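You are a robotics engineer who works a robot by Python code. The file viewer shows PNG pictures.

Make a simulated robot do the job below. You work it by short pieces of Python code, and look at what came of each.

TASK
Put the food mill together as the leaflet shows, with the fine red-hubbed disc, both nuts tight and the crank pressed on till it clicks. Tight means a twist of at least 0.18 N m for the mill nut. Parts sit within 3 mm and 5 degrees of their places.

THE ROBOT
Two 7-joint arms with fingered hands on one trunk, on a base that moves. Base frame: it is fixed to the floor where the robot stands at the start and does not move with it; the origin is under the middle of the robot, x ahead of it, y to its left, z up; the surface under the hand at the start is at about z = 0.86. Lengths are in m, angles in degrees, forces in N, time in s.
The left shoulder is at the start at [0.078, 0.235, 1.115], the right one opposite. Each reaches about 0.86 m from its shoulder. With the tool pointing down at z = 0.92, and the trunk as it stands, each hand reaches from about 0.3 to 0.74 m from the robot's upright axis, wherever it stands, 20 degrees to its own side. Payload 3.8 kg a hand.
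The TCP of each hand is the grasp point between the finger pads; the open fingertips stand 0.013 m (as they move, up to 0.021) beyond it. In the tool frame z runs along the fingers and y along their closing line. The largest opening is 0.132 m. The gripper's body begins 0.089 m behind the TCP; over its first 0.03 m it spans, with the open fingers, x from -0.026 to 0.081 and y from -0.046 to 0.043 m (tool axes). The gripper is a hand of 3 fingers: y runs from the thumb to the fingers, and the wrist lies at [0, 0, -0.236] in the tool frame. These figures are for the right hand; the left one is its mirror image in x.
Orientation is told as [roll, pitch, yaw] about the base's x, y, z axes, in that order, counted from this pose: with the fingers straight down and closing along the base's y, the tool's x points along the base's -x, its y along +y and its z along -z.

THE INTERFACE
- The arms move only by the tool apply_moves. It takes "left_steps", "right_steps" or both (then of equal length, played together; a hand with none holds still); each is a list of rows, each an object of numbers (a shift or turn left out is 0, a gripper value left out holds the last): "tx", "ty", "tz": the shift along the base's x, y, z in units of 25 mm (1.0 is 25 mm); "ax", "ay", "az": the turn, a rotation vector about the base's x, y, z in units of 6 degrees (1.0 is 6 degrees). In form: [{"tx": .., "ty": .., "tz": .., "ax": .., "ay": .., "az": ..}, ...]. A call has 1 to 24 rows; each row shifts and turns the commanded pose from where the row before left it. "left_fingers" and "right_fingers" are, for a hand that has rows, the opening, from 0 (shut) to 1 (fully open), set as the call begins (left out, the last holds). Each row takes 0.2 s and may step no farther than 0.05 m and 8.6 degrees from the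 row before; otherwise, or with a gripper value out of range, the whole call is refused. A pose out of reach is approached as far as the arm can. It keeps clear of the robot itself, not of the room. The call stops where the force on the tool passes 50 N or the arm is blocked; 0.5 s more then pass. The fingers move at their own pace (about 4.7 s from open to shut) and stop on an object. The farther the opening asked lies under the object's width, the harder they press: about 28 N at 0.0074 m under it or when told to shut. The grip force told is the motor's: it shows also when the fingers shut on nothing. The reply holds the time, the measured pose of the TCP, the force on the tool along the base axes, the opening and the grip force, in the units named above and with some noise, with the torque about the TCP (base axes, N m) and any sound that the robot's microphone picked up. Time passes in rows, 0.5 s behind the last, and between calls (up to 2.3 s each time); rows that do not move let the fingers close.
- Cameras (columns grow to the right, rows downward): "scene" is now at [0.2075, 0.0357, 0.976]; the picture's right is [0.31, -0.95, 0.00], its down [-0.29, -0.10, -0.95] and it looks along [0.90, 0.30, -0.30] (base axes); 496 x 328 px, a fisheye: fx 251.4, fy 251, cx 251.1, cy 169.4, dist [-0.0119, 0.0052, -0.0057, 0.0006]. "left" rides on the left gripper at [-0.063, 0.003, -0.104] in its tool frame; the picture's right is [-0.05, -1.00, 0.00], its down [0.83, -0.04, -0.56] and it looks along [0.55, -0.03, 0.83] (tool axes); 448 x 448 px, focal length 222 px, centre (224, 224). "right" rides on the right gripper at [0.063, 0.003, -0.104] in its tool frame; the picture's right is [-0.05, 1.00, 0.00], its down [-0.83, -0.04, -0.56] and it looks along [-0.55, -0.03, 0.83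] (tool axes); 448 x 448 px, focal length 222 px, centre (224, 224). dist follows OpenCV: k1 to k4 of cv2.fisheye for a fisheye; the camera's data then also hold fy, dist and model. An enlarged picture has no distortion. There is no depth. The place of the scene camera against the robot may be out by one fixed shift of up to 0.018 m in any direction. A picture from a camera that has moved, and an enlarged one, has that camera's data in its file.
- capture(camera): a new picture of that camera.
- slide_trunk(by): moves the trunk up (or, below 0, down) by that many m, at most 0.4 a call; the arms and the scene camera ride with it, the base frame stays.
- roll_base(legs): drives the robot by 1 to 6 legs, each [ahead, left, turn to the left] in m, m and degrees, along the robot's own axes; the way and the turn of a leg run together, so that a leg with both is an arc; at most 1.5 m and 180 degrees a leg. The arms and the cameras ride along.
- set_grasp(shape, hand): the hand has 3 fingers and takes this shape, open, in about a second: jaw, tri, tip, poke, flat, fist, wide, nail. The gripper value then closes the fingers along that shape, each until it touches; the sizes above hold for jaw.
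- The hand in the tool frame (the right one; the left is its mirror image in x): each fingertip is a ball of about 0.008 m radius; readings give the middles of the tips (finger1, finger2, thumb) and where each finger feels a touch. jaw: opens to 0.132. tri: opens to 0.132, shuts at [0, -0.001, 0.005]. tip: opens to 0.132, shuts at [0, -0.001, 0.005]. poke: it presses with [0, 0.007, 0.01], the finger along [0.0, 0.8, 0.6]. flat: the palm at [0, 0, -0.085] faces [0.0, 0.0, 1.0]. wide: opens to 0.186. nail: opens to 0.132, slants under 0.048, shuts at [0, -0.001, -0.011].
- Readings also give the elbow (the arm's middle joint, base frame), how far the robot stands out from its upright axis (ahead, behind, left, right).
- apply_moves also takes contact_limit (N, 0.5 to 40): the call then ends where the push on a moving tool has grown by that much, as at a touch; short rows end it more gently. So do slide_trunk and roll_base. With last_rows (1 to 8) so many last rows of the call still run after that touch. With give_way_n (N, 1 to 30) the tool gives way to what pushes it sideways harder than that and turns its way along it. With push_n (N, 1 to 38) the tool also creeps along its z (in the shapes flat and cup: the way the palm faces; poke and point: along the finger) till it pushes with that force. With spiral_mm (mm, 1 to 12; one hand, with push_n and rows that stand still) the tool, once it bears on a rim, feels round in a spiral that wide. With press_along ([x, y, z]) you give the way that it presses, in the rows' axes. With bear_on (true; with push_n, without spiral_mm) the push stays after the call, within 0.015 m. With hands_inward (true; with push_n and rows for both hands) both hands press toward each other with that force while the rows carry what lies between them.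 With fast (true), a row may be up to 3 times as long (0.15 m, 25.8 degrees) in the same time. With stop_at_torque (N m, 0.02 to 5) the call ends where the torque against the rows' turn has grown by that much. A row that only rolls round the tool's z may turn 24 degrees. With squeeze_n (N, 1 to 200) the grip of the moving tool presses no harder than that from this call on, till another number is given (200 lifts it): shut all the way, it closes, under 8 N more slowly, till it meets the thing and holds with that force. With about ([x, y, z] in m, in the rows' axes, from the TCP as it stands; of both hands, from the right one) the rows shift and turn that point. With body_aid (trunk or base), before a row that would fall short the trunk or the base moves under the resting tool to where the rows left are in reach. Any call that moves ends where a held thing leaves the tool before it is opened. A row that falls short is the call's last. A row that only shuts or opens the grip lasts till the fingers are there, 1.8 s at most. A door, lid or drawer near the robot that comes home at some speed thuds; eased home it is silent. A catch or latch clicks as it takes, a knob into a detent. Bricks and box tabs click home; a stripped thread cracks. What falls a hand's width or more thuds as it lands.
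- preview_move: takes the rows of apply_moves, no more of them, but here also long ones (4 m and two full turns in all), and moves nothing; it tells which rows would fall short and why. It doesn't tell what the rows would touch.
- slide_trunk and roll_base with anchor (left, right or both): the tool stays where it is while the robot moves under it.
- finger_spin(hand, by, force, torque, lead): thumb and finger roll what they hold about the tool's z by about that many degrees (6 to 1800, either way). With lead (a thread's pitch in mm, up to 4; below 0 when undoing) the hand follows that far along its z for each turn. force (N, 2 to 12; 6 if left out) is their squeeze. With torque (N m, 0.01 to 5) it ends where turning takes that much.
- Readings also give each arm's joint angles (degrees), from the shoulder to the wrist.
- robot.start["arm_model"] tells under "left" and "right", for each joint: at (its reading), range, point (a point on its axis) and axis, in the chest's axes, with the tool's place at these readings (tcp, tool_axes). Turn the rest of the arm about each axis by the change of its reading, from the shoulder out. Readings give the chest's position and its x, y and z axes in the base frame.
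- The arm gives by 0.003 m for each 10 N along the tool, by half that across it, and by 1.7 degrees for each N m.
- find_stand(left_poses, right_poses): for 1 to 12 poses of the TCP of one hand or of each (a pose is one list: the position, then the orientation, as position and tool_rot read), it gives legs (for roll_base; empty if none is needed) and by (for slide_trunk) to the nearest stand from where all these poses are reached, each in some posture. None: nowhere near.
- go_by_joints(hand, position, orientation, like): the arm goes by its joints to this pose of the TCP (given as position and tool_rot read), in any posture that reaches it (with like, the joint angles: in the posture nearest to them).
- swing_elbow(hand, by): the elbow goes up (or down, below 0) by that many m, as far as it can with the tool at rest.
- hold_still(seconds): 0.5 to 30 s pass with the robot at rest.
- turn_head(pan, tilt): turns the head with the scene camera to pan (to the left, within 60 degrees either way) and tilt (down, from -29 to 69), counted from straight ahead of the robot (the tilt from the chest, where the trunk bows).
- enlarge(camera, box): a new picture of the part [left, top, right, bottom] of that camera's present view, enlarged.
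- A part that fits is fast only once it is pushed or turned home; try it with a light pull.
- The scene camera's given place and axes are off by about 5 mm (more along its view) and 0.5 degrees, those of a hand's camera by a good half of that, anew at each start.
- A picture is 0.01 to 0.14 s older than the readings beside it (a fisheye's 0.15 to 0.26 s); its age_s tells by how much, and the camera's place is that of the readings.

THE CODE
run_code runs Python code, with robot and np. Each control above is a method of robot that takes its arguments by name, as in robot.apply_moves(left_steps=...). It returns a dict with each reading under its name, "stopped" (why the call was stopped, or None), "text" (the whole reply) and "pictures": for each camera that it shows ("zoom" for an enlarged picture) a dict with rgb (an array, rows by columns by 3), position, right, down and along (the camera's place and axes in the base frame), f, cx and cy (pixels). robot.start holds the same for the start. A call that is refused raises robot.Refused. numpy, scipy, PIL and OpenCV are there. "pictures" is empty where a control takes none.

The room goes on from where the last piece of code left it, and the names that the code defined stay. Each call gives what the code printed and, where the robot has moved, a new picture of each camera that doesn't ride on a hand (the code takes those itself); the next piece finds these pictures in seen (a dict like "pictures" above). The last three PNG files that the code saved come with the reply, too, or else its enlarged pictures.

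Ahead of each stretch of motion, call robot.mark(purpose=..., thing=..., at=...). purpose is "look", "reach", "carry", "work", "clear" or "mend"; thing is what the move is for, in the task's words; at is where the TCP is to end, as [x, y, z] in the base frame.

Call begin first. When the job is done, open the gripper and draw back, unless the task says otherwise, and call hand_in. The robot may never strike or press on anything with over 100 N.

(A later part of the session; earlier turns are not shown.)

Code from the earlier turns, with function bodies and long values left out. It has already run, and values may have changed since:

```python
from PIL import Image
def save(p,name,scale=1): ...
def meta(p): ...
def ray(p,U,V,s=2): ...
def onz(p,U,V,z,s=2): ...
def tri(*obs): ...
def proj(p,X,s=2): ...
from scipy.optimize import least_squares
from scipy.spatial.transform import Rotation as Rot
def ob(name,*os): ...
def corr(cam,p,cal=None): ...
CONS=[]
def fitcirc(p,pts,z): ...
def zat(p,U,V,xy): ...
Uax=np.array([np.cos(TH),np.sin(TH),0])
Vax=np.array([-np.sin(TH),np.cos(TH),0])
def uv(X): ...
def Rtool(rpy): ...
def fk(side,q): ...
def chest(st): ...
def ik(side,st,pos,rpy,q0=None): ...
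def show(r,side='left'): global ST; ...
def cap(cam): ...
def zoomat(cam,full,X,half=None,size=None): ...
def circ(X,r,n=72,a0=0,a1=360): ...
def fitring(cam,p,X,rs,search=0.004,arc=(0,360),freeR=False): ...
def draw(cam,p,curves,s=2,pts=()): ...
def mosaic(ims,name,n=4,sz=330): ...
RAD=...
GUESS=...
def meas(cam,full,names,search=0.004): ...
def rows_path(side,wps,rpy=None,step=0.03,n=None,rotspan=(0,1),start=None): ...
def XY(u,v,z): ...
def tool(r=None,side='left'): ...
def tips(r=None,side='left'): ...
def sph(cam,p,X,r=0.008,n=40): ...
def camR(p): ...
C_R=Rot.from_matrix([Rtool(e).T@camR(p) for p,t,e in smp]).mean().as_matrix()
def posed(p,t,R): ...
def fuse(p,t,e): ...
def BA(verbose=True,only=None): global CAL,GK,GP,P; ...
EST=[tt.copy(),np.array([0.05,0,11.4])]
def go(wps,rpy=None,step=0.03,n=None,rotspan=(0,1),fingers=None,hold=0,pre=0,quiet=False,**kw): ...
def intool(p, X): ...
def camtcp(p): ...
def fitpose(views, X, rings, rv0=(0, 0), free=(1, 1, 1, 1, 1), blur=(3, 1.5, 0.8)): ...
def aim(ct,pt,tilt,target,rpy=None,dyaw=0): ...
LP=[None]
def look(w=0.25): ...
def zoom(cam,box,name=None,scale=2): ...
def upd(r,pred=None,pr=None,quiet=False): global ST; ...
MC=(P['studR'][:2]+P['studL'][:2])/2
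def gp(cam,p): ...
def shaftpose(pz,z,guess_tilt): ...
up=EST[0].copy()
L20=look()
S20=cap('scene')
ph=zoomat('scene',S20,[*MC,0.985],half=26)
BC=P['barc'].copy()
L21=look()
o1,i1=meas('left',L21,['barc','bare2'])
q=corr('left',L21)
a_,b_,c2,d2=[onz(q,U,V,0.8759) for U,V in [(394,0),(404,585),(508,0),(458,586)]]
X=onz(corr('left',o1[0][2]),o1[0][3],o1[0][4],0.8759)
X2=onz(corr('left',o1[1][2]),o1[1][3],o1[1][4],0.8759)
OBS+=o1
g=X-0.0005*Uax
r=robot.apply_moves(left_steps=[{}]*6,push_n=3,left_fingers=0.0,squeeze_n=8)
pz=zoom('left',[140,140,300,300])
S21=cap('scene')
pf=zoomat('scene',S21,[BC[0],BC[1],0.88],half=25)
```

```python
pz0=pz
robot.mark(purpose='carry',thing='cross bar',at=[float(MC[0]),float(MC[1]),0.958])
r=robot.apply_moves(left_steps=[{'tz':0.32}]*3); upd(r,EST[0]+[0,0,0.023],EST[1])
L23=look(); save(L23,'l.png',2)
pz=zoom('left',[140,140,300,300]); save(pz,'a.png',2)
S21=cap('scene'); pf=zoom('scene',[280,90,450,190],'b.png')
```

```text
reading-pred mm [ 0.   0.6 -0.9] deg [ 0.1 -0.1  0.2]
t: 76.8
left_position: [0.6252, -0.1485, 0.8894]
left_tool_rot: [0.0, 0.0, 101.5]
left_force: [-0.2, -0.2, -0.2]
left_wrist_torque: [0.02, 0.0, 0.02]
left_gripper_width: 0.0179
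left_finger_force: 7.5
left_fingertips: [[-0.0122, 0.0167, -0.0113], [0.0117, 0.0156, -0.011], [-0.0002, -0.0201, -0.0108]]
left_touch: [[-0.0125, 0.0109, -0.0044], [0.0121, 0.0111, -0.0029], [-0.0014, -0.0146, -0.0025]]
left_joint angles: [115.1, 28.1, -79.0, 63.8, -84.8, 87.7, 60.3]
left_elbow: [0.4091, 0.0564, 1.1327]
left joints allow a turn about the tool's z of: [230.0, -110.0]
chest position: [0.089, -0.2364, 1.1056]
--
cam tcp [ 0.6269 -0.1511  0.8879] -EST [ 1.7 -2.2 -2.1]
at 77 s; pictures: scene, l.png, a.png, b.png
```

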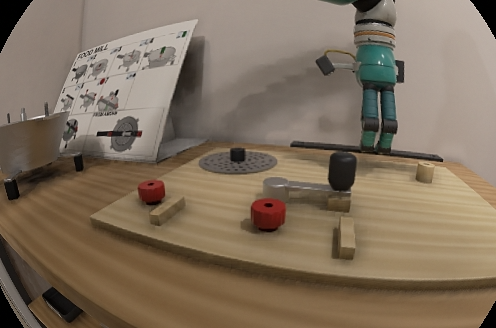

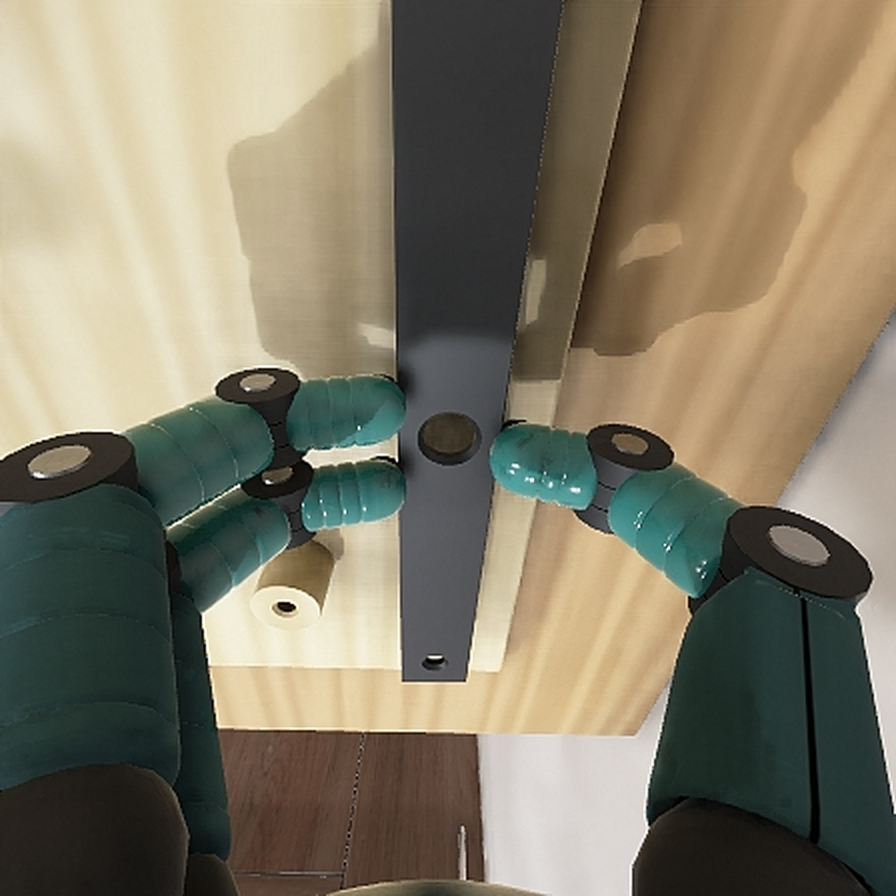

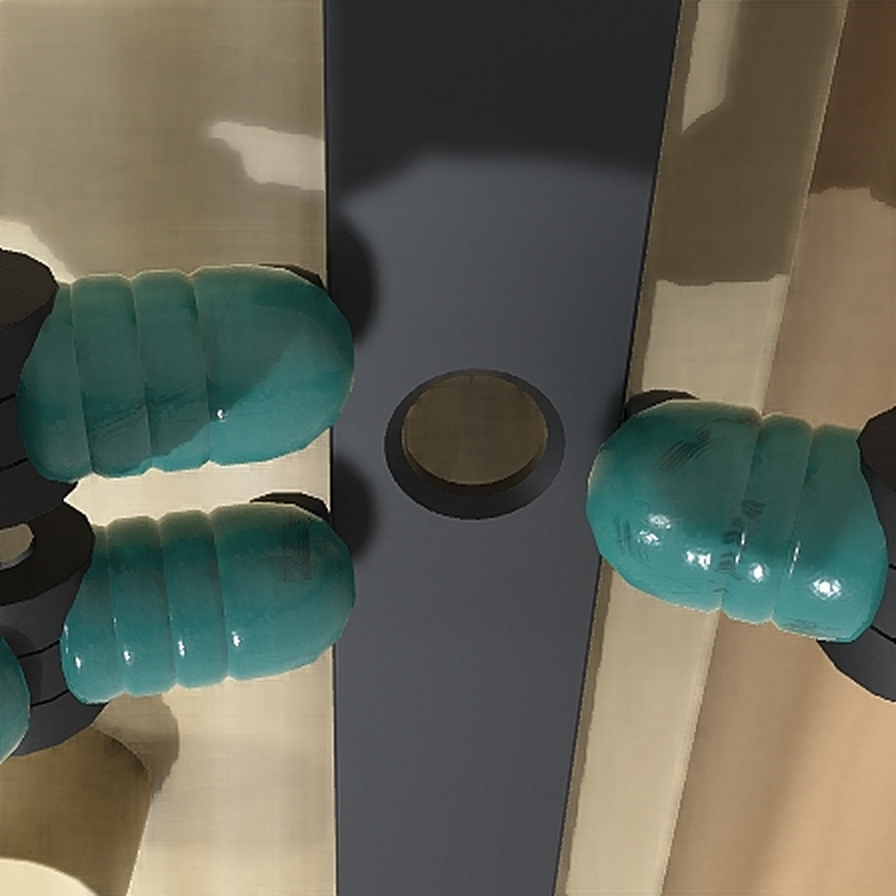

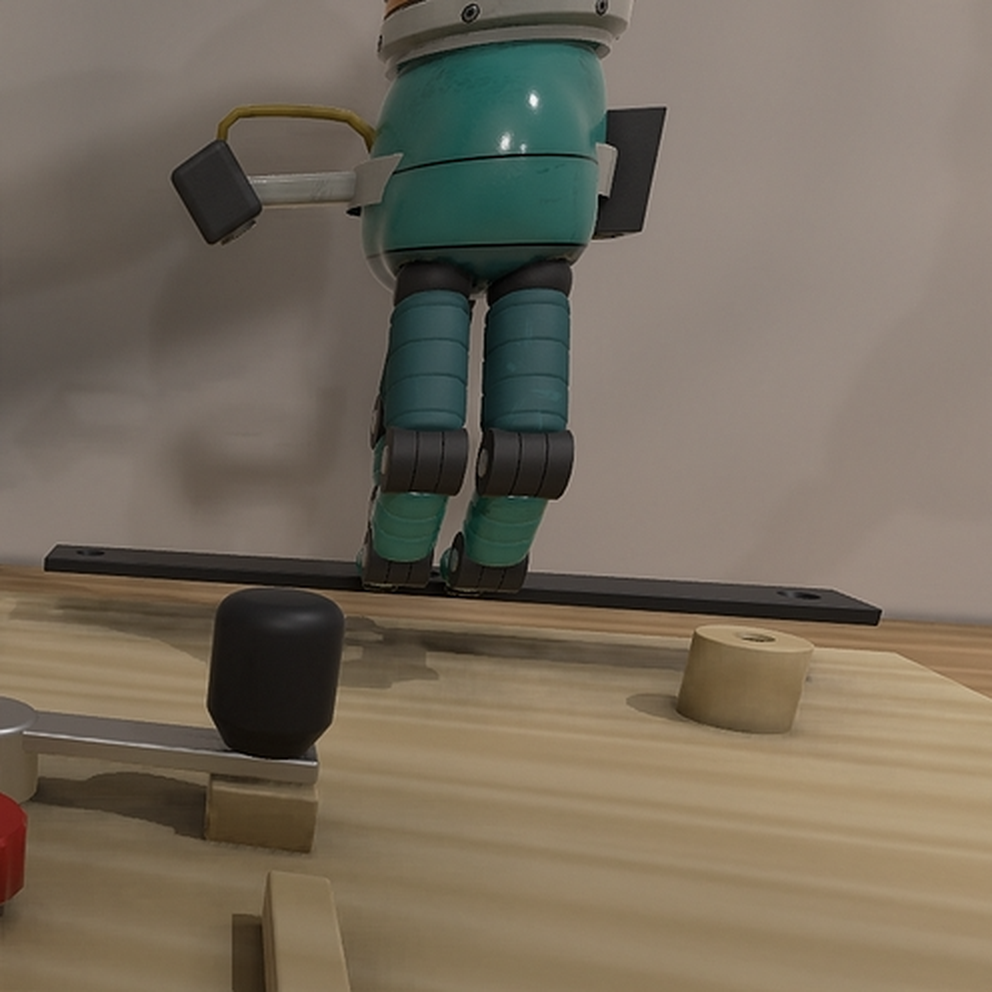

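```python
pz1=pz
BA(only=['studR','studL','shaftM2','barc','bare','bare2'])
MC=(P['studR'][:2]+P['studL'][:2])/2; dd=P['studL']-P['studR']; MYAW=np.degrees(np.arctan2(dd[1],dd[0])); print(MC,MYAW,np.linalg.norm(dd))
tgt=np.array([*MC,0.992])-0.002*Uax
r=go([XY(0.56,-0.26,0.935),XY(0.43,-0.10,0.998),XY(0.39,0.05,1.007),XY(0.387,0.2,1.005),tgt],[0,0,101.2],n=24)
L24=look(); save(L24,'l.png',2)
pz=zoom('left',[140,140,300,300]); save(pz,'a.png',2)
S24=cap('scene'); ph=zoomat('scene',S24,[*MC,0.985],half=32); save(ph,'b.png',2)
```

```text
cost 36.28000307784039 530 old [ 0.017  -0.2067  0.1165 -0.3613 -0.5477  2.72    0.0582]
scene [-0.2566  0.9494  0.7736] [0.0016 0.1694 0.4547] sd [2.7254 2.8034 3.9855]
left [1.8325 0.8019 6.082 ] [0.0054 0.0448 0.1873] sd [0.3774 0.4298 0.7014]
right [ 0.5005  0.5368 -1.3749] [-0.1049  0.017  -0.0481] sd [0.8518 1.0393 0.8487]
shift [ 7.333   4.1566 -7.0085]
last groups [('left', array([-0.3,  0.1, -0. ])), ('left', array([ 0.4, -0. , -0.1])), ('left', array([ 0.2,  0.3, -0.2]))]
barc [ 0.6265 -0.149   0.8762] [0.4 0.4 0.8] [0.4, 0.5, 0.6, 0.2, 0.2]
bare [ 0.6056 -0.0489  0.8762] [0.5 0.4 0.8] [0.8, 0.5, 0.2]
bare2 [ 0.6472 -0.2492  0.8765] [0.5 0.5 0.9] [0.4, 0.4, 0.2]
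shaftM2 [0.3341 0.3068 0.9828] [0.5 0.4 0.9] [0.1, 0.2]
studL [0.3147 0.4071 0.982 ] [0.5 0.5 0.7] [0.3, 0.7, 0.2, 0.2, 0.1, 0.4, 0.1, 0.1, 0.2, 0.4, 0.4]
studR [0.3547 0.2069 0.982 ] [0.4 0.4 0.7] [0.1, 0.2, 0.2, 0.2, 0.3, 0.3, 0.5, 0.4, 0.1, 0.2, 0.1, 0.3, 0.2, 0.5]
[0.3347 0.307 ] 101.30668041726605 0.20420092714190538
reading-pred mm [-0.3  1.1  1.1] deg [0.1 0.  0.1]
t: 82.0
left_position: [0.3325, 0.3077, 0.9931]
left_tool_rot: [0.1, 0.0, 101.3]
left_force: [0.1, -0.4, -0.4]
left_wrist_torque: [0.02, -0.01, 0.0]
left_gripper_width: 0.0174
left_finger_force: 7.8
left_fingertips: [[-0.0122, 0.0174, -0.0101], [0.0121, 0.0179, -0.0101], [0.0002, -0.0198, -0.0118]]
left_touch: [[-0.0127, 0.0124, -0.0034], [0.0108, 0.0121, -0.0029], [-0.0009, -0.0145, -0.0024]]
left_joint angles: [103.1, 118.0, -74.4, 109.4, -70.9, 91.4, 16.6]
left_elbow: [0.0352, 0.3082, 1.2128]
left joints allow a turn about the tool's z of: [190.0, -150.0]
chest position: [0.0889, -0.2364, 1.1059]
--
cam tcp [0.3336 0.3053 0.9913] -EST [ 1.  -1.6 -1.1]
at 82 s; pictures: scene, l.png, a.png, b.png
```

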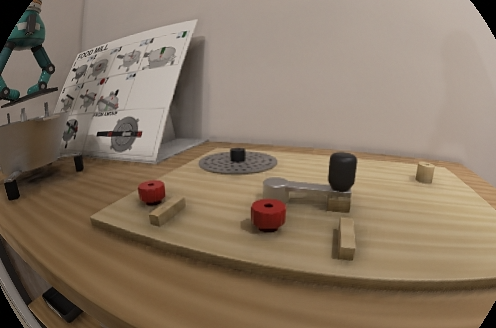

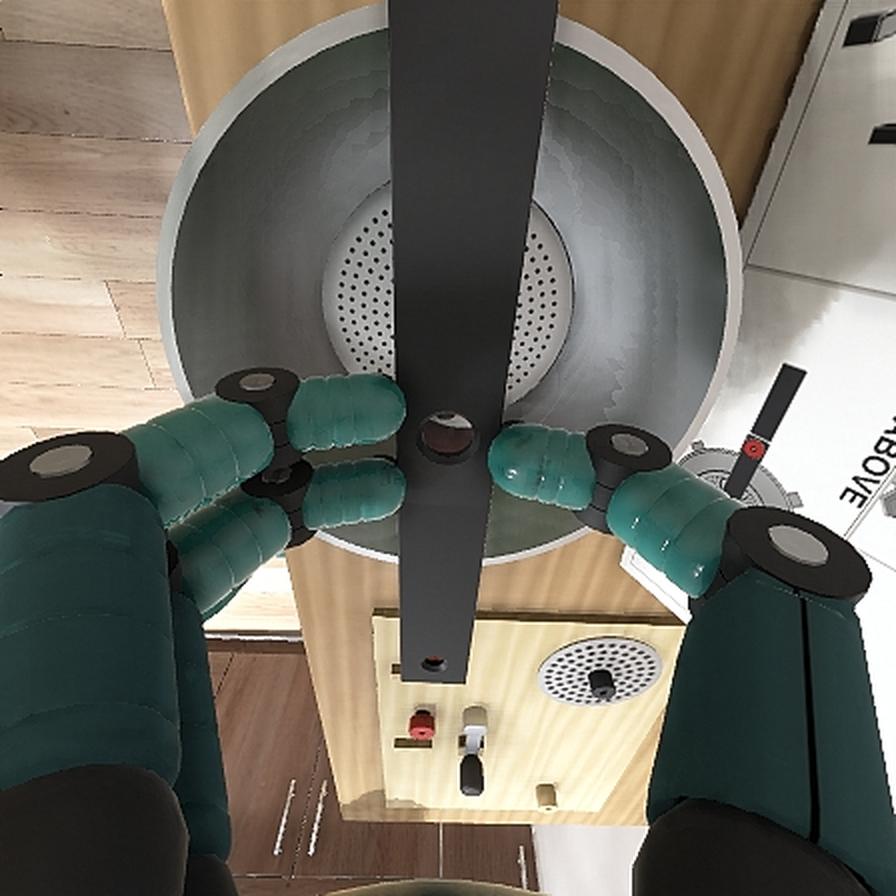

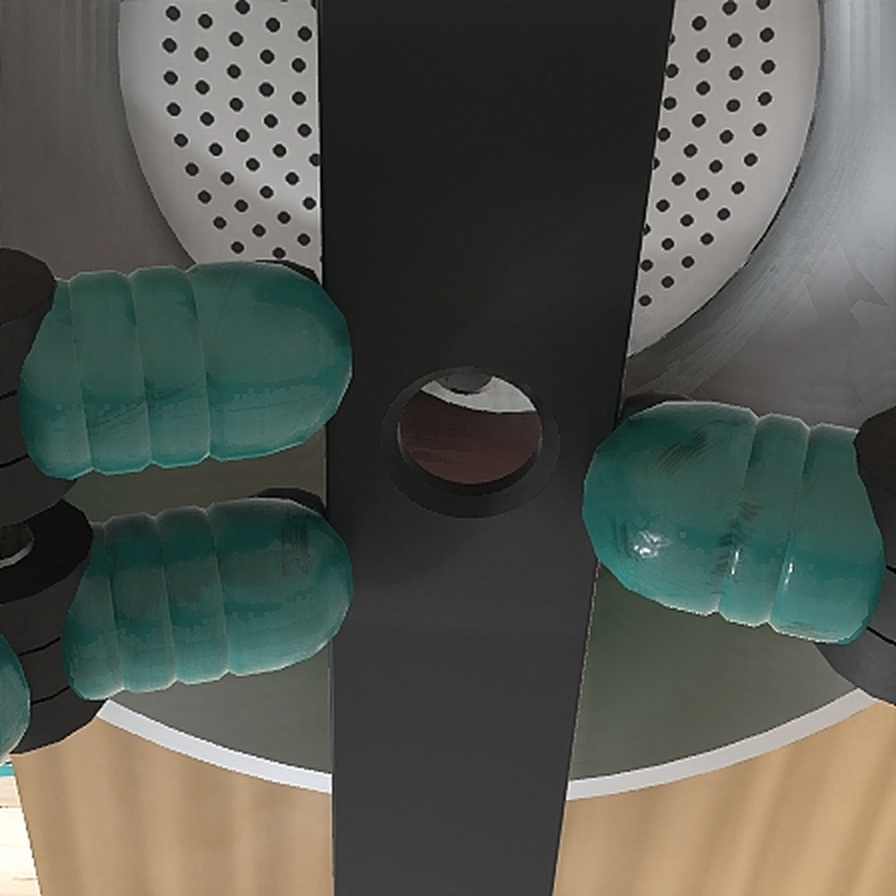

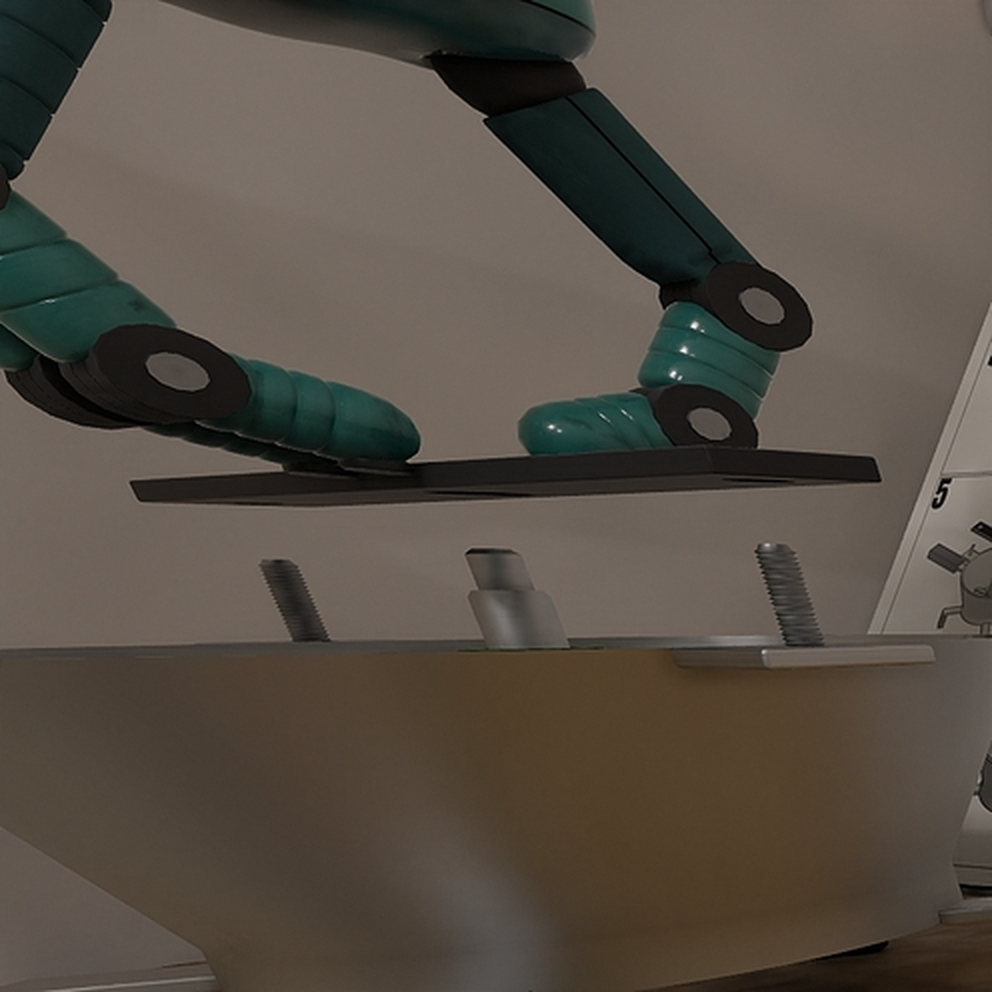

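```python
ob('studL',('scene',ph,276,559)); ob('studR',('scene',ph,773,543)); ob('shaftM2',('scene',ph,491,548))
RIMZ=0.9617
c_,w,rs=fitring('left',L24,[*MC,RIMZ],[0.0848,0.0888],0.003,freeR=True); print('rim',c_,rs)
GUESS['rimc']=[*MC,RIMZ]; ob('rimc',('left',L24,*w),('left',L24,*w))
CONS.append(lambda P:(P['rimc']-(P['studR']+P['studL'])/2+[0,0,0.0203])/2e-4)
o1,i1=meas('left',L24,['nut2']); OBS+=o1
BA(only=['rimc','studR','studL'])
Lg=gp('left',L24); phg=gp('scene',ph); ct=camtcp(Lg); LP[0]=(ct,camR(Lg)@C_R.T)
pe=zoom('left',[193,305,243,355]); pc=zoom('left',[200,195,248,243])
hc,wc,r1=fitring('left',pc,onz(corr('left',Lg),448,436,ct[2]+0.005),[0.008],0.002,freeR=True)
he,we,r2=fitring('left',pe,onz(corr('left',Lg),434,663,ct[2]+0.005),[0.0052],0.002,freeR=True); print(hc,he,r1,r2,ct)
Image.fromarray(draw('left',pe,[circ(he,r2[0],24)])).save('a.png'); Image.fromarray(draw('left',pc,[circ(hc,r1[0],24),circ(P['shaftM2']-[0,0,0.0012],0.004,24)])).save('c.png')
pn=zoomat('scene',S24,[*P['studR'][:2],0.985],half=14); save(pn,'b.png',2)
```

```text
rim [0.335  0.3071 0.9617] [0.0841 0.0881]
left nut2 [ 0.4086 -0.0902  0.8894] [0.  0.6] [0.0031 0.0121]
cost 36.838829799598926 563 old [ 0.0388 -0.1844  0.1151 -0.4226 -0.4767  2.6944  0.0582]
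scene [-0.2892  0.9448  0.8084] [0.0043 0.1707 0.4524] sd [2.7247 2.8032 3.985 ]
left [1.8088 0.7366 6.0064] [-0.0153  0.0436  0.1822] sd [0.3438 0.3815 0.6254]
right [ 0.5434  0.5627 -1.3924] [-0.1037  0.0161 -0.0495] sd [0.8448 1.0262 0.8401]
shift [ 7.2429  4.1744 -6.9914]
last groups [('left', array([ 0.2,  0.3, -0.2])), ('scene', array([-0.2,  0.1, -0. ])), ('left', array([-0.1, -0. ,  0. ]))]
rimc [0.3348 0.307  0.9617] [0.4 0.4 0.7] [0.1, 0.1]
studL [0.3147 0.4071 0.982 ] [0.4 0.4 0.7] [0.3, 0.7, 0.2, 0.2, 0.1, 0.4, 0.1, 0.1, 0.2, 0.4, 0.4, 0.4]
studR [0.3548 0.2069 0.982 ] [0.3 0.4 0.7] [0.1, 0.2, 0.3, 0.2, 0.3, 0.3, 0.6, 0.4, 0.1, 0.2, 0.1, 0.2, 0.2, 0.5, 0.7]
[0.3343 0.3071 0.9971] [0.3542 0.2071 0.9971] [0.0082] [0.0051] [0.3328 0.3065 0.9921]
at 82 s; pictures: a.png, c.png, b.png
```

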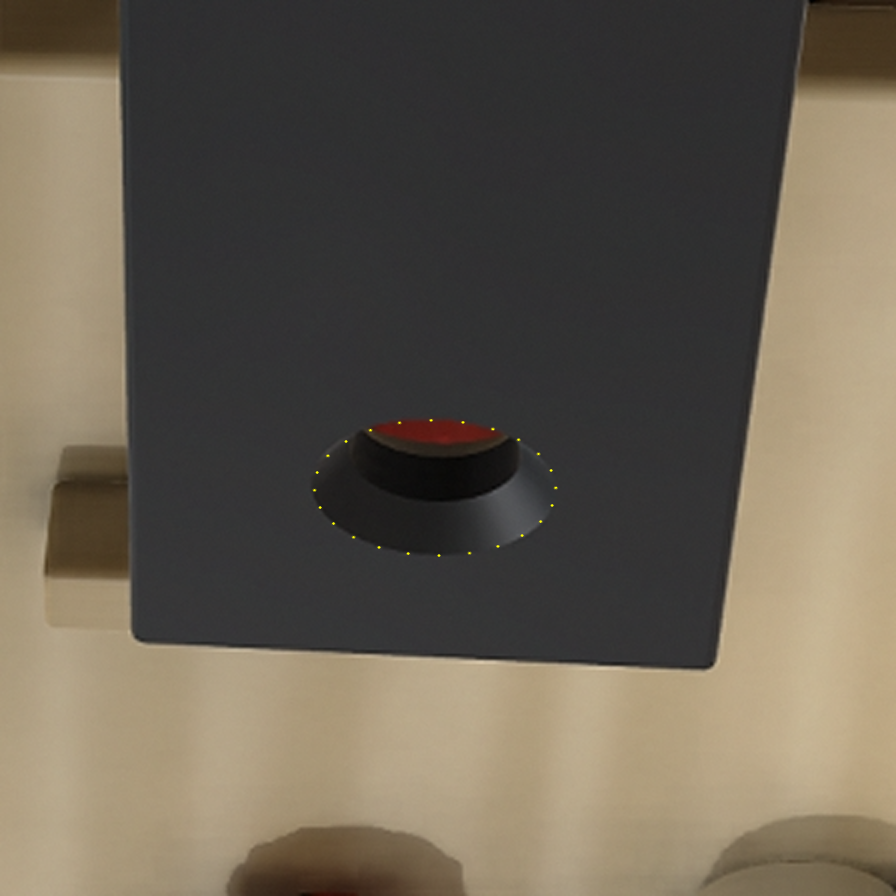

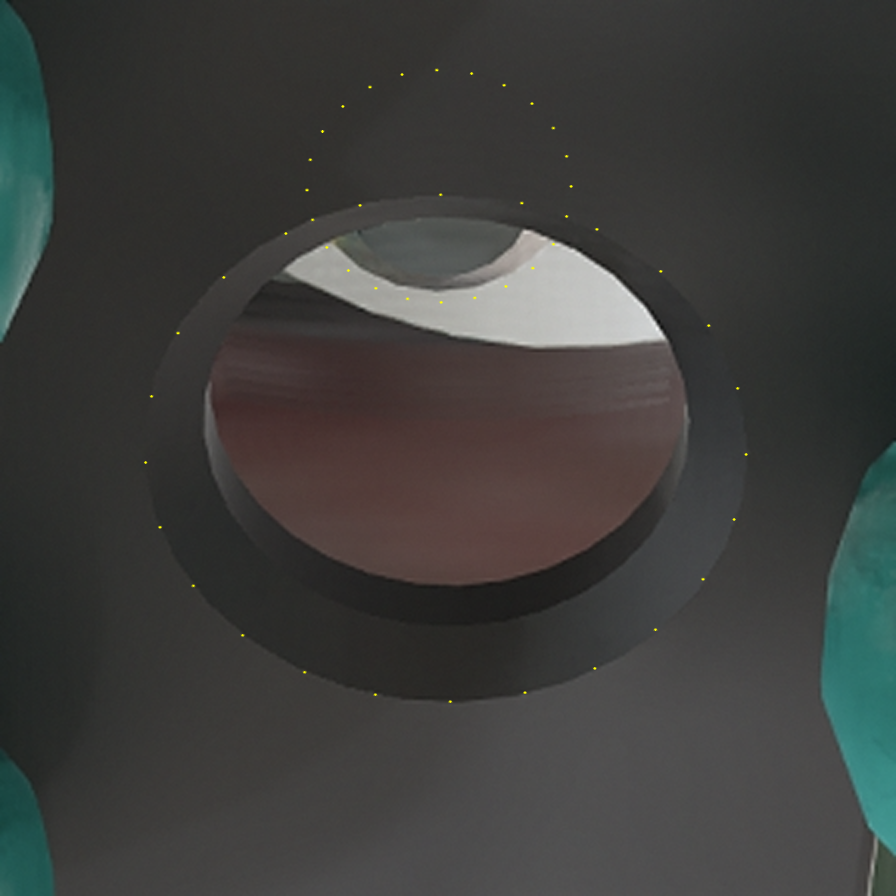

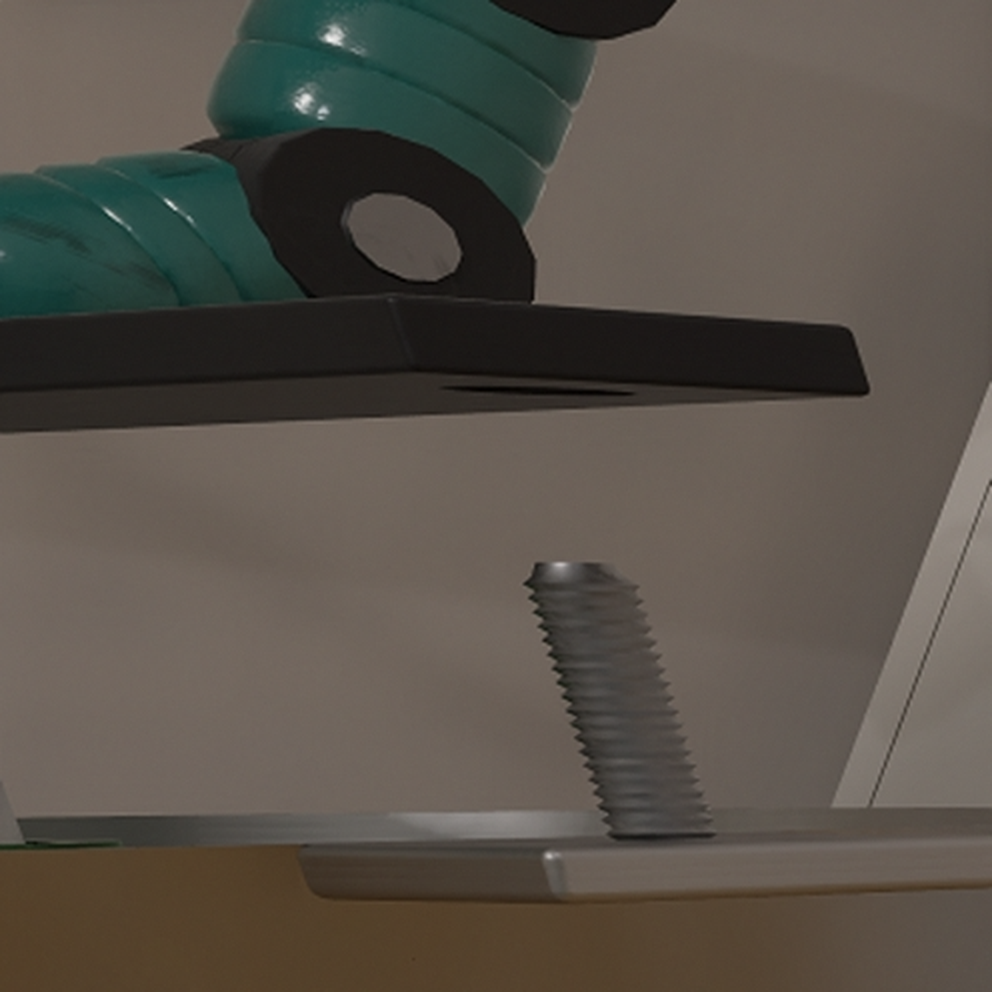

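```python
png=gp('scene',pn)
Bx=np.array([np.sin(np.radians(MYAW)),-np.cos(np.radians(MYAW)),0]); By=np.cross([0,0,1.],Bx); BR=np.stack([Bx,By,[0,0,1.]],1)
def barpts(x):
    hl,hw,th=x[6:9]
    return [('left',pc,wc,[0,0,0],1),('left',pe,we,[0,-0.1021,0],1),('left',pe,(131,641),[-hw,-hl,0],1),('left',pe,(716,670),[hw,-hl,0],1),
     ('scene',png,(390,294),[-hw,-hl,0],1),('scene',png,(415,373),[-hw,-hl,-th],1),('scene',png,(851,325),[hw,-hl,0],1),('scene',png,(872,394),[hw,-hl,-th],1),
     ('scene',png,(539,391),[0,-0.1021,-th],1),('scene',phg,(130,481),[-hw,hl,0],1),('scene',phg,(138,501),[-hw,hl,-th],1),('scene',phg,(470,493),[0,0,-th],.4)]
def bres(x):
    R=BR@Rot.from_rotvec(x[3:6]).as_matrix(); out=[]
    for c_,p,w,m,k in barpts(x):
        o,d=ray(corr(c_,p),*w); out+=list(k*np.cross(x[:3]+R@m-o,d)*1e3)
    return out
s=least_squares(bres,np.r_[hc,0,0,0,0.114,0.013,0.005],x_scale=1e-3); xb=s.x
print(xb[:3],np.degrees(xb[3:6]),xb[6:],np.round(np.linalg.norm(s.fun.reshape(-1,3),axis=1),2))
```

```text
[0.3351 0.3076 0.9989] [ 0.6158 -1.7744 -0.071 ] [0.1172 0.0129 0.0039] [1.12 0.98 1.6  1.53 1.47 0.52 1.35 0.69 1.14 0.64 0.26 0.38]
at 82 s; pictures: none, as the robot has not moved
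```

```python
q=corr('left',pe); e1=onz(q,131,641,0.9971); e2=onz(q,716,670,0.9971); print(uv(e1-hc),uv(e2-hc))
def barcurves(c,R,hl=0.115,hw=0.013,th=0.005):
    cv=[]
    for z in (0,-th):
        cs=np.array([[-hw,-hl,z],[hw,-hl,z],[hw,hl,z],[-hw,hl,z],[-hw,-hl,z]])
        for a,b in zip(cs[:-1],cs[1:]): cv.append(c+np.linspace(a,b,14)@R.T)
    for y,r_ in((0,.008),(-.1021,.005),(.1021,.005)): cv.append(c+circ([0,y,-th],r_,16)@R.T)
    return cv
Image.fromarray(draw('scene',phg,barcurves(hc,BR),2,[P['studR'],P['studL'],P['shaftM2']])).save('a.png')
Image.fromarray(draw('scene',png,barcurves(hc,BR),2,[P['studR']])).save('b.png')
print(ph['age_s'],L24['age_s'])
```

```text
[-0.0131 -0.1146 -0.    ] [ 0.0129 -0.1157 -0.    ]
0.217 0.048
at 82 s; pictures: a.png, b.png
```

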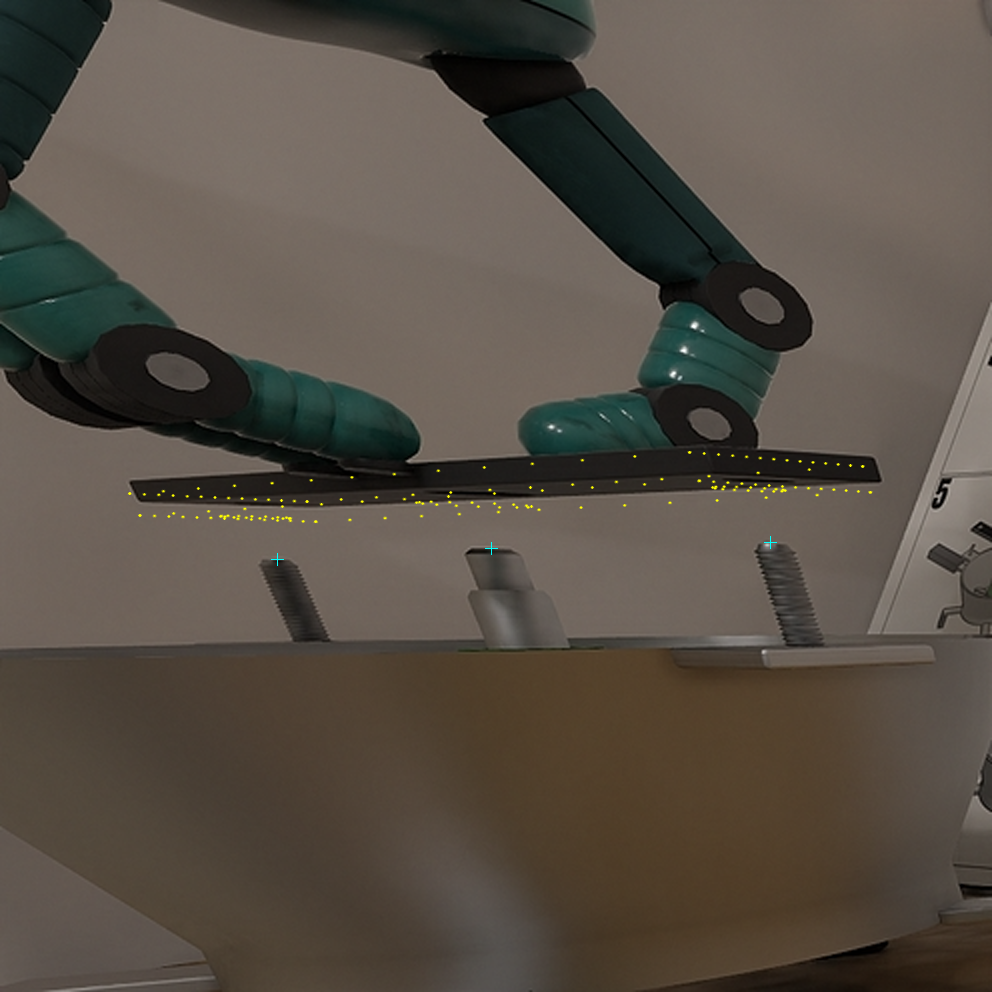

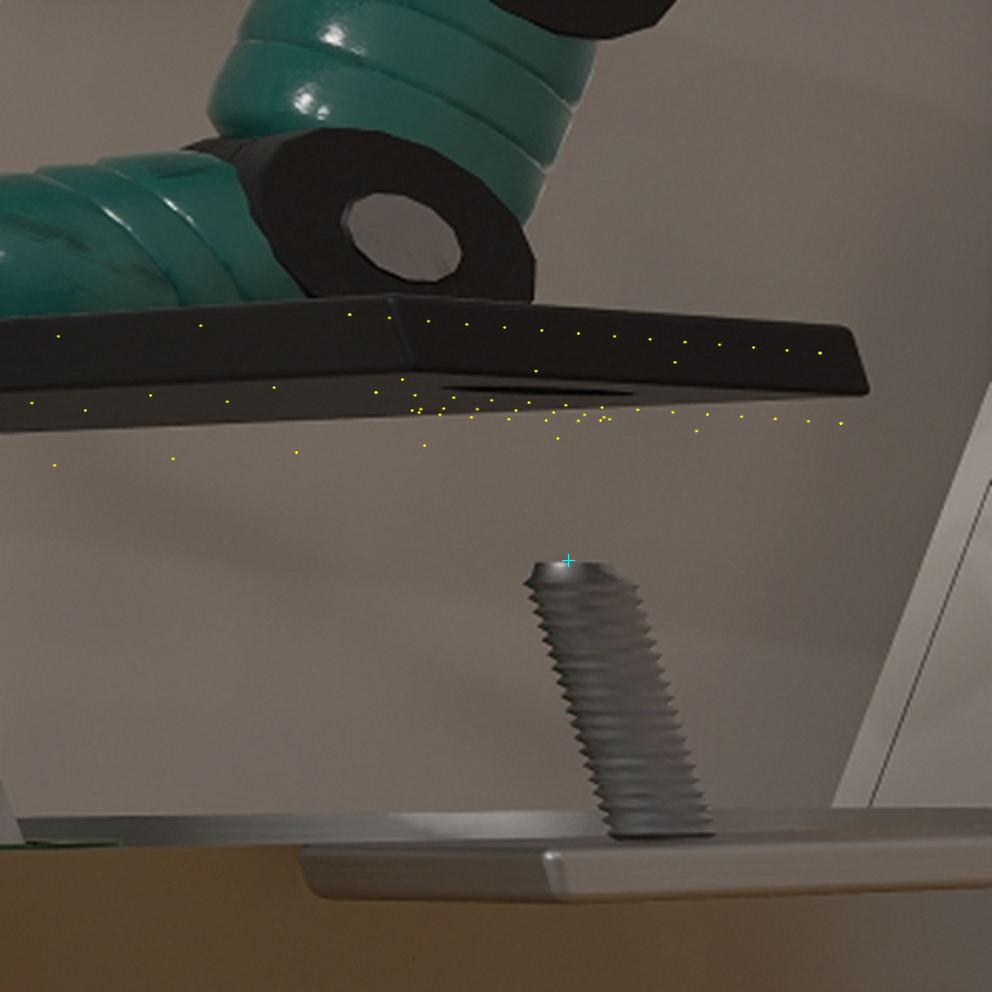

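```python
EST[0]=ct.copy()
r=go([ct+[0.0004,-0.0001,-0.0075]],n=3,hold=1,quiet=True)
L25=look(); S25=cap('scene')
c_,w,rs=fitring('left',L25,[*MC,RIMZ],[0.0841,0.0881],0.003,freeR=True); print('rim',c_,rs)
pe=zoom('left',[193,305,243,355]); pc=zoom('left',[200,195,248,243]); ct=EST[0].copy()
hc,wc,r1=fitring('left',pc,onz(corr('left',L25),448,436,ct[2]+0.005),[0.008],0.002,freeR=True)
he,we,r2=fitring('left',pe,onz(corr('left',L25),434,663,ct[2]+0.005),[0.0052],0.002,freeR=True); print(hc,he,r1,r2,ct)
save(pc,'c.png',2)
ph=zoomat('scene',S25,[*MC,0.985],half=32); pn=zoomat('scene',S25,[*P['studR'][:2],0.985],half=14)
Image.fromarray(draw('scene',ph,barcurves(hc,BR),2,[P['studR'],P['studL'],P['shaftM2']])).save('a.png')
Image.fromarray(draw('scene',pn,barcurves(hc,BR),2,[P['studR']])).save('b.png')
```

```text
reading-pred mm [ 0.1  0.5 -1. ] deg [ 0.  -0.1  0. ]
cam tcp [0.3334 0.3062 0.9845] -EST [ 0.1 -0.4  0.2]
rim [0.3353 0.3068 0.9617] [0.0844 0.0885]
[0.3348 0.3071 0.9893] [0.3547 0.2072 0.9893] [0.0081] [0.0051] [0.3333 0.3065 0.9843]
at 83 s; pictures: scene, c.png, a.png, b.png
```

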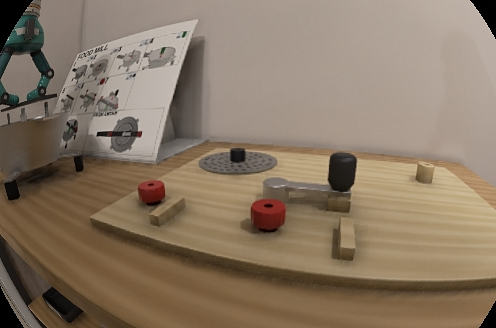

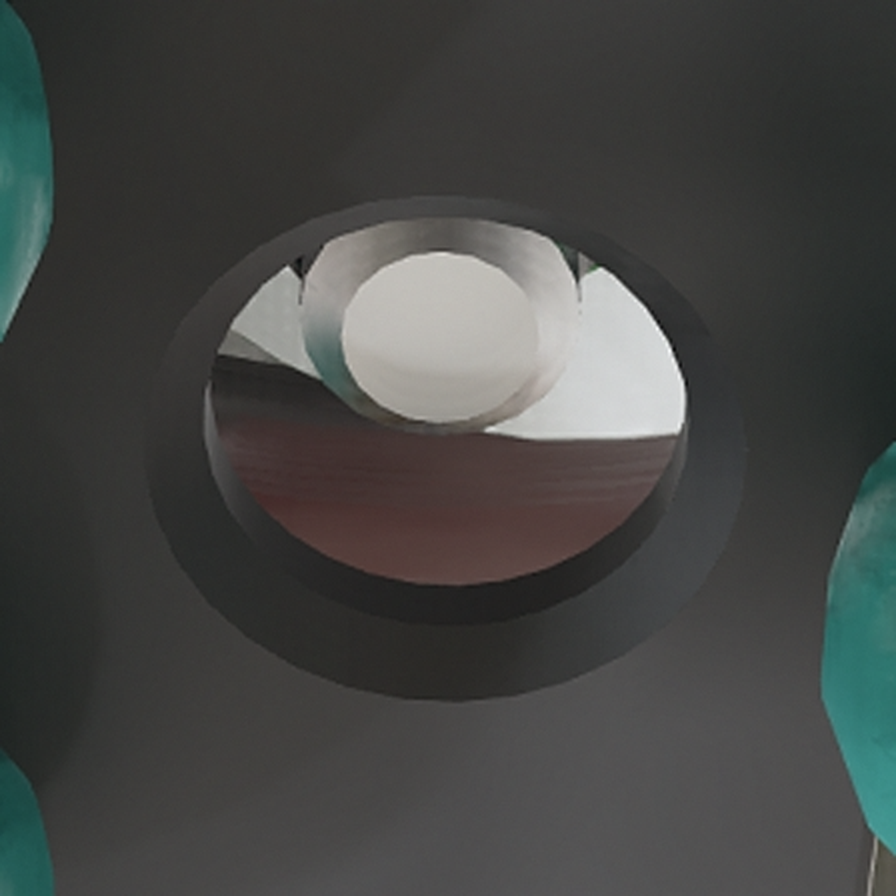

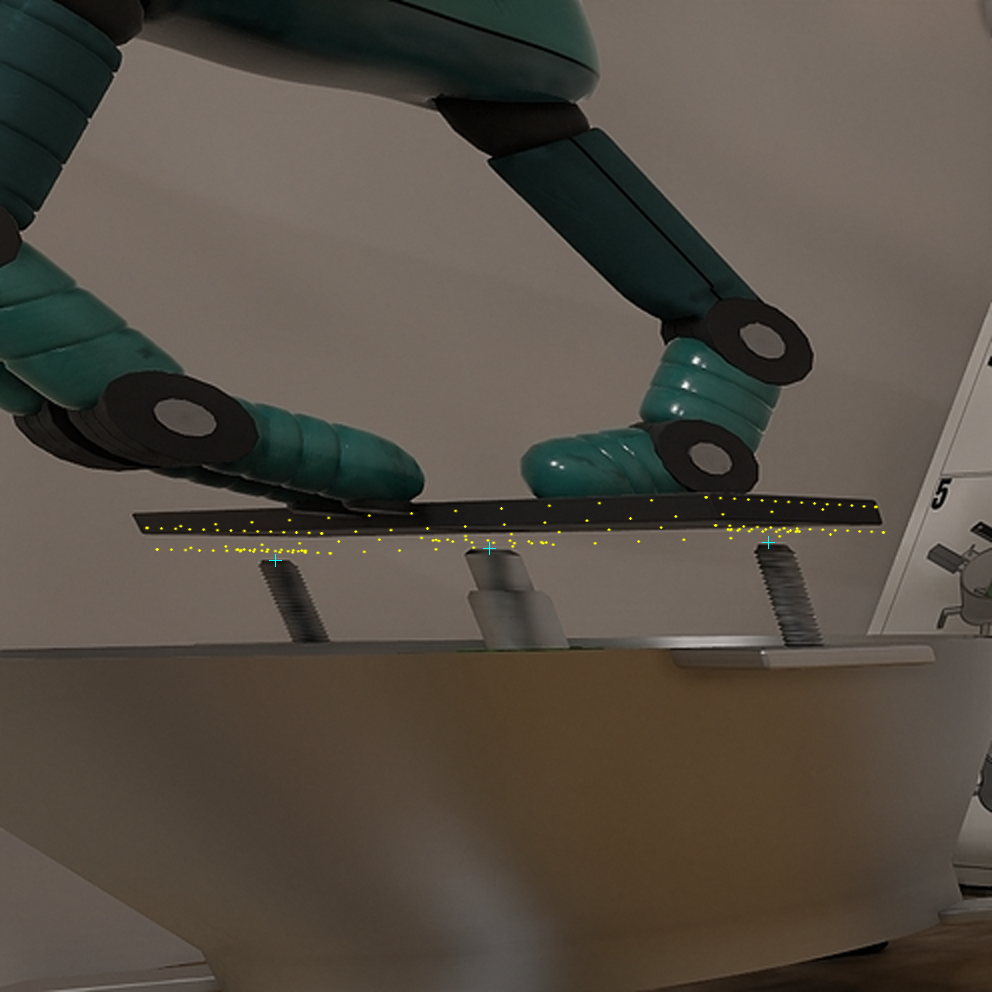

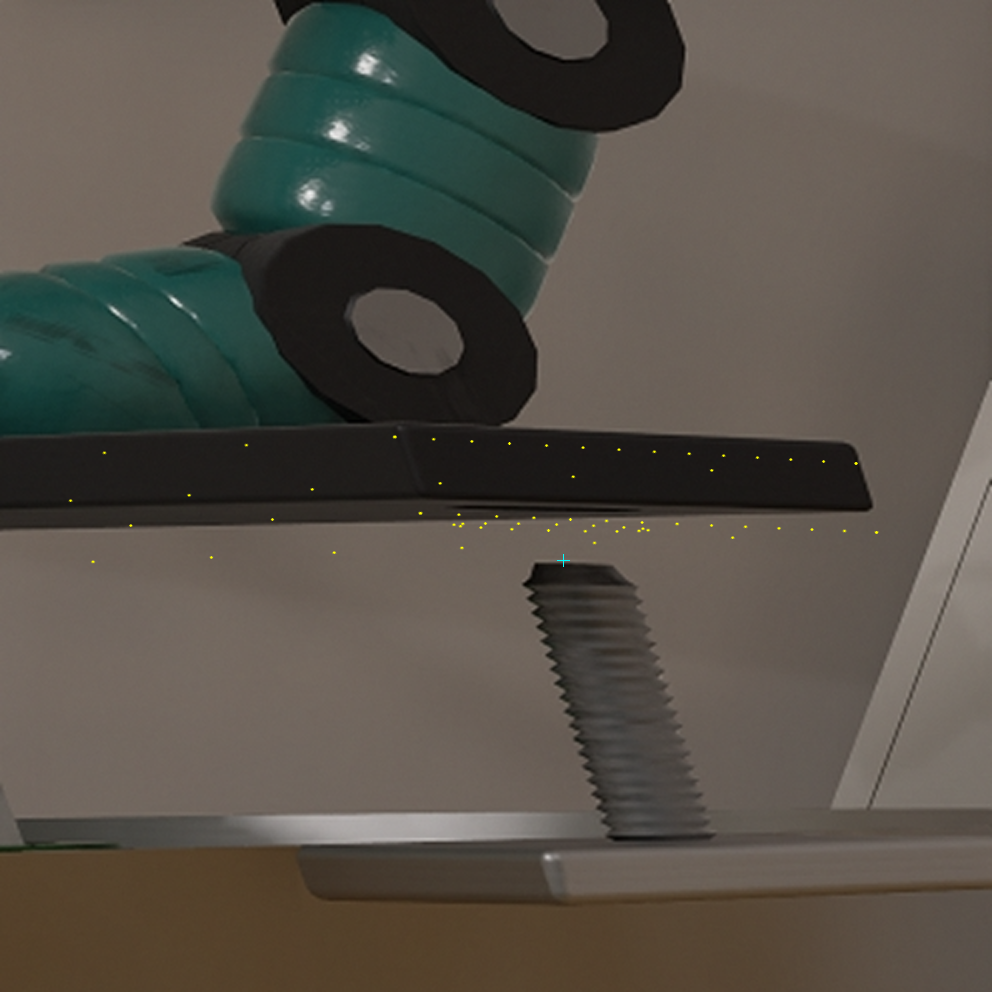

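```python
ob('studL',('scene',ph,276,560)); ob('studR',('scene',pn,574,563)); ob('shaftM2',('scene',ph,490,548),('left',pc,440,335)); ob('rimc',('left',L25,*w))
BA(only=['rimc','studR','studL','shaftM2'])
png=gp('scene',pn); phg=gp('scene',ph); pcg=gp('left',pc); peg=gp('left',pe); ct=camtcp(pcg)
def barpts(x):
    hl,hw,th=x[6:9]
    return [('left',pcg,wc,[0,0,0],1),('left',peg,we,[0,-0.1021,0],1),('left',peg,(131,641),[-hw,-hl,0],1),('left',peg,(716,670),[hw,-hl,0],1),
     ('scene',png,(400,422),[-hw,-hl,0],1),('scene',png,(425,501),[-hw,-hl,-th],1),('scene',png,(854,443),[hw,-hl,0],1),('scene',png,(875,511),[hw,-hl,-th],1),
     ('scene',png,(545,510),[0,-0.1021,-th],1),('scene',phg,(133,514),[-hw,hl,0],1),('scene',phg,(142,533),[-hw,hl,-th],1)]
s=least_squares(bres,np.r_[hc,0,0,0,0.114,0.013,0.005],x_scale=1e-3); xb=s.x
print(xb[:3],np.degrees(xb[3:6]),xb[6:],np.round(np.linalg.norm(s.fun.reshape(-1,3),axis=1),2),ct)
```

```text
cost 37.75189596379128 584 old [ 0.0502 -0.1791  0.1101 -0.4224 -0.4066  2.668   0.0546]
scene [-0.3289  0.9332  0.861 ] [0.0073 0.1848 0.4519] sd [2.7244 2.8031 3.9845]
left [1.728  0.6955 5.9588] [-0.015   0.0501  0.1819] sd [0.3153 0.3776 0.6038]
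right [ 0.6161  0.5991 -1.3731] [-0.1034  0.0146 -0.0432] sd [0.8405 1.0203 0.8394]
shift [ 7.1776  4.2631 -6.944 ]
last groups [('scene', array([-0.3,  0.1,  0.1])), ('left', array([-0., -0.,  0.])), ('left', array([-0.3, -0.1,  0. ]))]
rimc [0.3348 0.3071 0.9617] [0.3 0.3 0.7] [0.0, 0.0, 0.5]
shaftM2 [0.3342 0.307  0.9829] [0.3 0.3 0.7] [0.2, 0.2, 0.3, 0.4, 0.2]
studL [0.3148 0.4072 0.982 ] [0.3 0.4 0.7] [0.3, 0.7, 0.2, 0.3, 0.1, 0.4, 0.1, 0.1, 0.2, 0.4, 0.4, 0.5, 0.4]
studR [0.3549 0.207  0.982 ] [0.3 0.3 0.6] [0.1, 0.2, 0.3, 0.2, 0.3, 0.3, 0.6, 0.3, 0.2, 0.3, 0.1, 0.3, 0.3, 0.6, 0.5, 0.6]
[0.334  0.3084 0.9916] [ 0.7148 -1.4715  0.168 ] [0.1161 0.0129 0.0045] [0.02 0.33 0.61 0.63 0.71 0.15 0.51 0.22 0.25 0.07 0.09] [0.333  0.3064 0.9844]
at 83 s; pictures: none, as the robot has not moved
```

```python
EST[0]=ct.copy(); tl=0.7*Uax-0.7*Vax
t_,e_=aim(ct,xb[:3],tl[:2],[0.3346,0.3073,0.9655],dyaw=-0.12); print(t_,e_)
r=go([[t_[0],t_[1],ct[2]-0.003],t_],e_,n=10,rotspan=(0,0.15),contact_limit=3)
L26=look(); S26=cap('scene')
pz=zoom('left',[140,140,300,300]); save(pz,'a.png',2)
ph=zoomat('scene',S26,[*MC,0.985],half=32); save(ph,'b.png',2)
```

```text
[0.3335 0.3052 0.9583] [  0.7838   0.6402 101.1675]
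reading-pred mm [-1.   0.3  1.5] deg [ 0.  -0.   0.2]
t: 85.6
left_position: [0.3325, 0.3055, 0.9598]
left_tool_rot: [0.8, 0.6, 101.4]
left_force: [-0.6, 0.7, 1.1]
left_wrist_torque: [-0.02, 0.0, -0.02]
left_gripper_width: 0.0174
left_finger_force: 8.5
left_fingertips: [[-0.0123, 0.0158, -0.0101], [0.0122, 0.0166, -0.0103], [-0.0001, -0.0197, -0.0113]]
left_touch: [[-0.0121, 0.0122, -0.0028], [0.011, 0.0109, -0.0026], [-0.0009, -0.0147, -0.0028]]
left_joint angles: [99.8, 117.6, -76.8, 110.6, -71.6, 86.1, 16.4]
left_elbow: [0.0382, 0.3068, 1.2107]
left joints allow a turn about the tool's z of: [180.0, -150.0]
chest position: [0.0888, -0.2364, 1.1059]
stopped in row 10 (left hand): the force on the tool changed by as much as was asked; the commanded pose now lies on the row's line, as far along as the tool got
--
cam tcp [0.3344 0.3047 0.9613] -EST [ 1.2 -0.6  2.4]
at 86 s; pictures: scene, a.png, b.png
```

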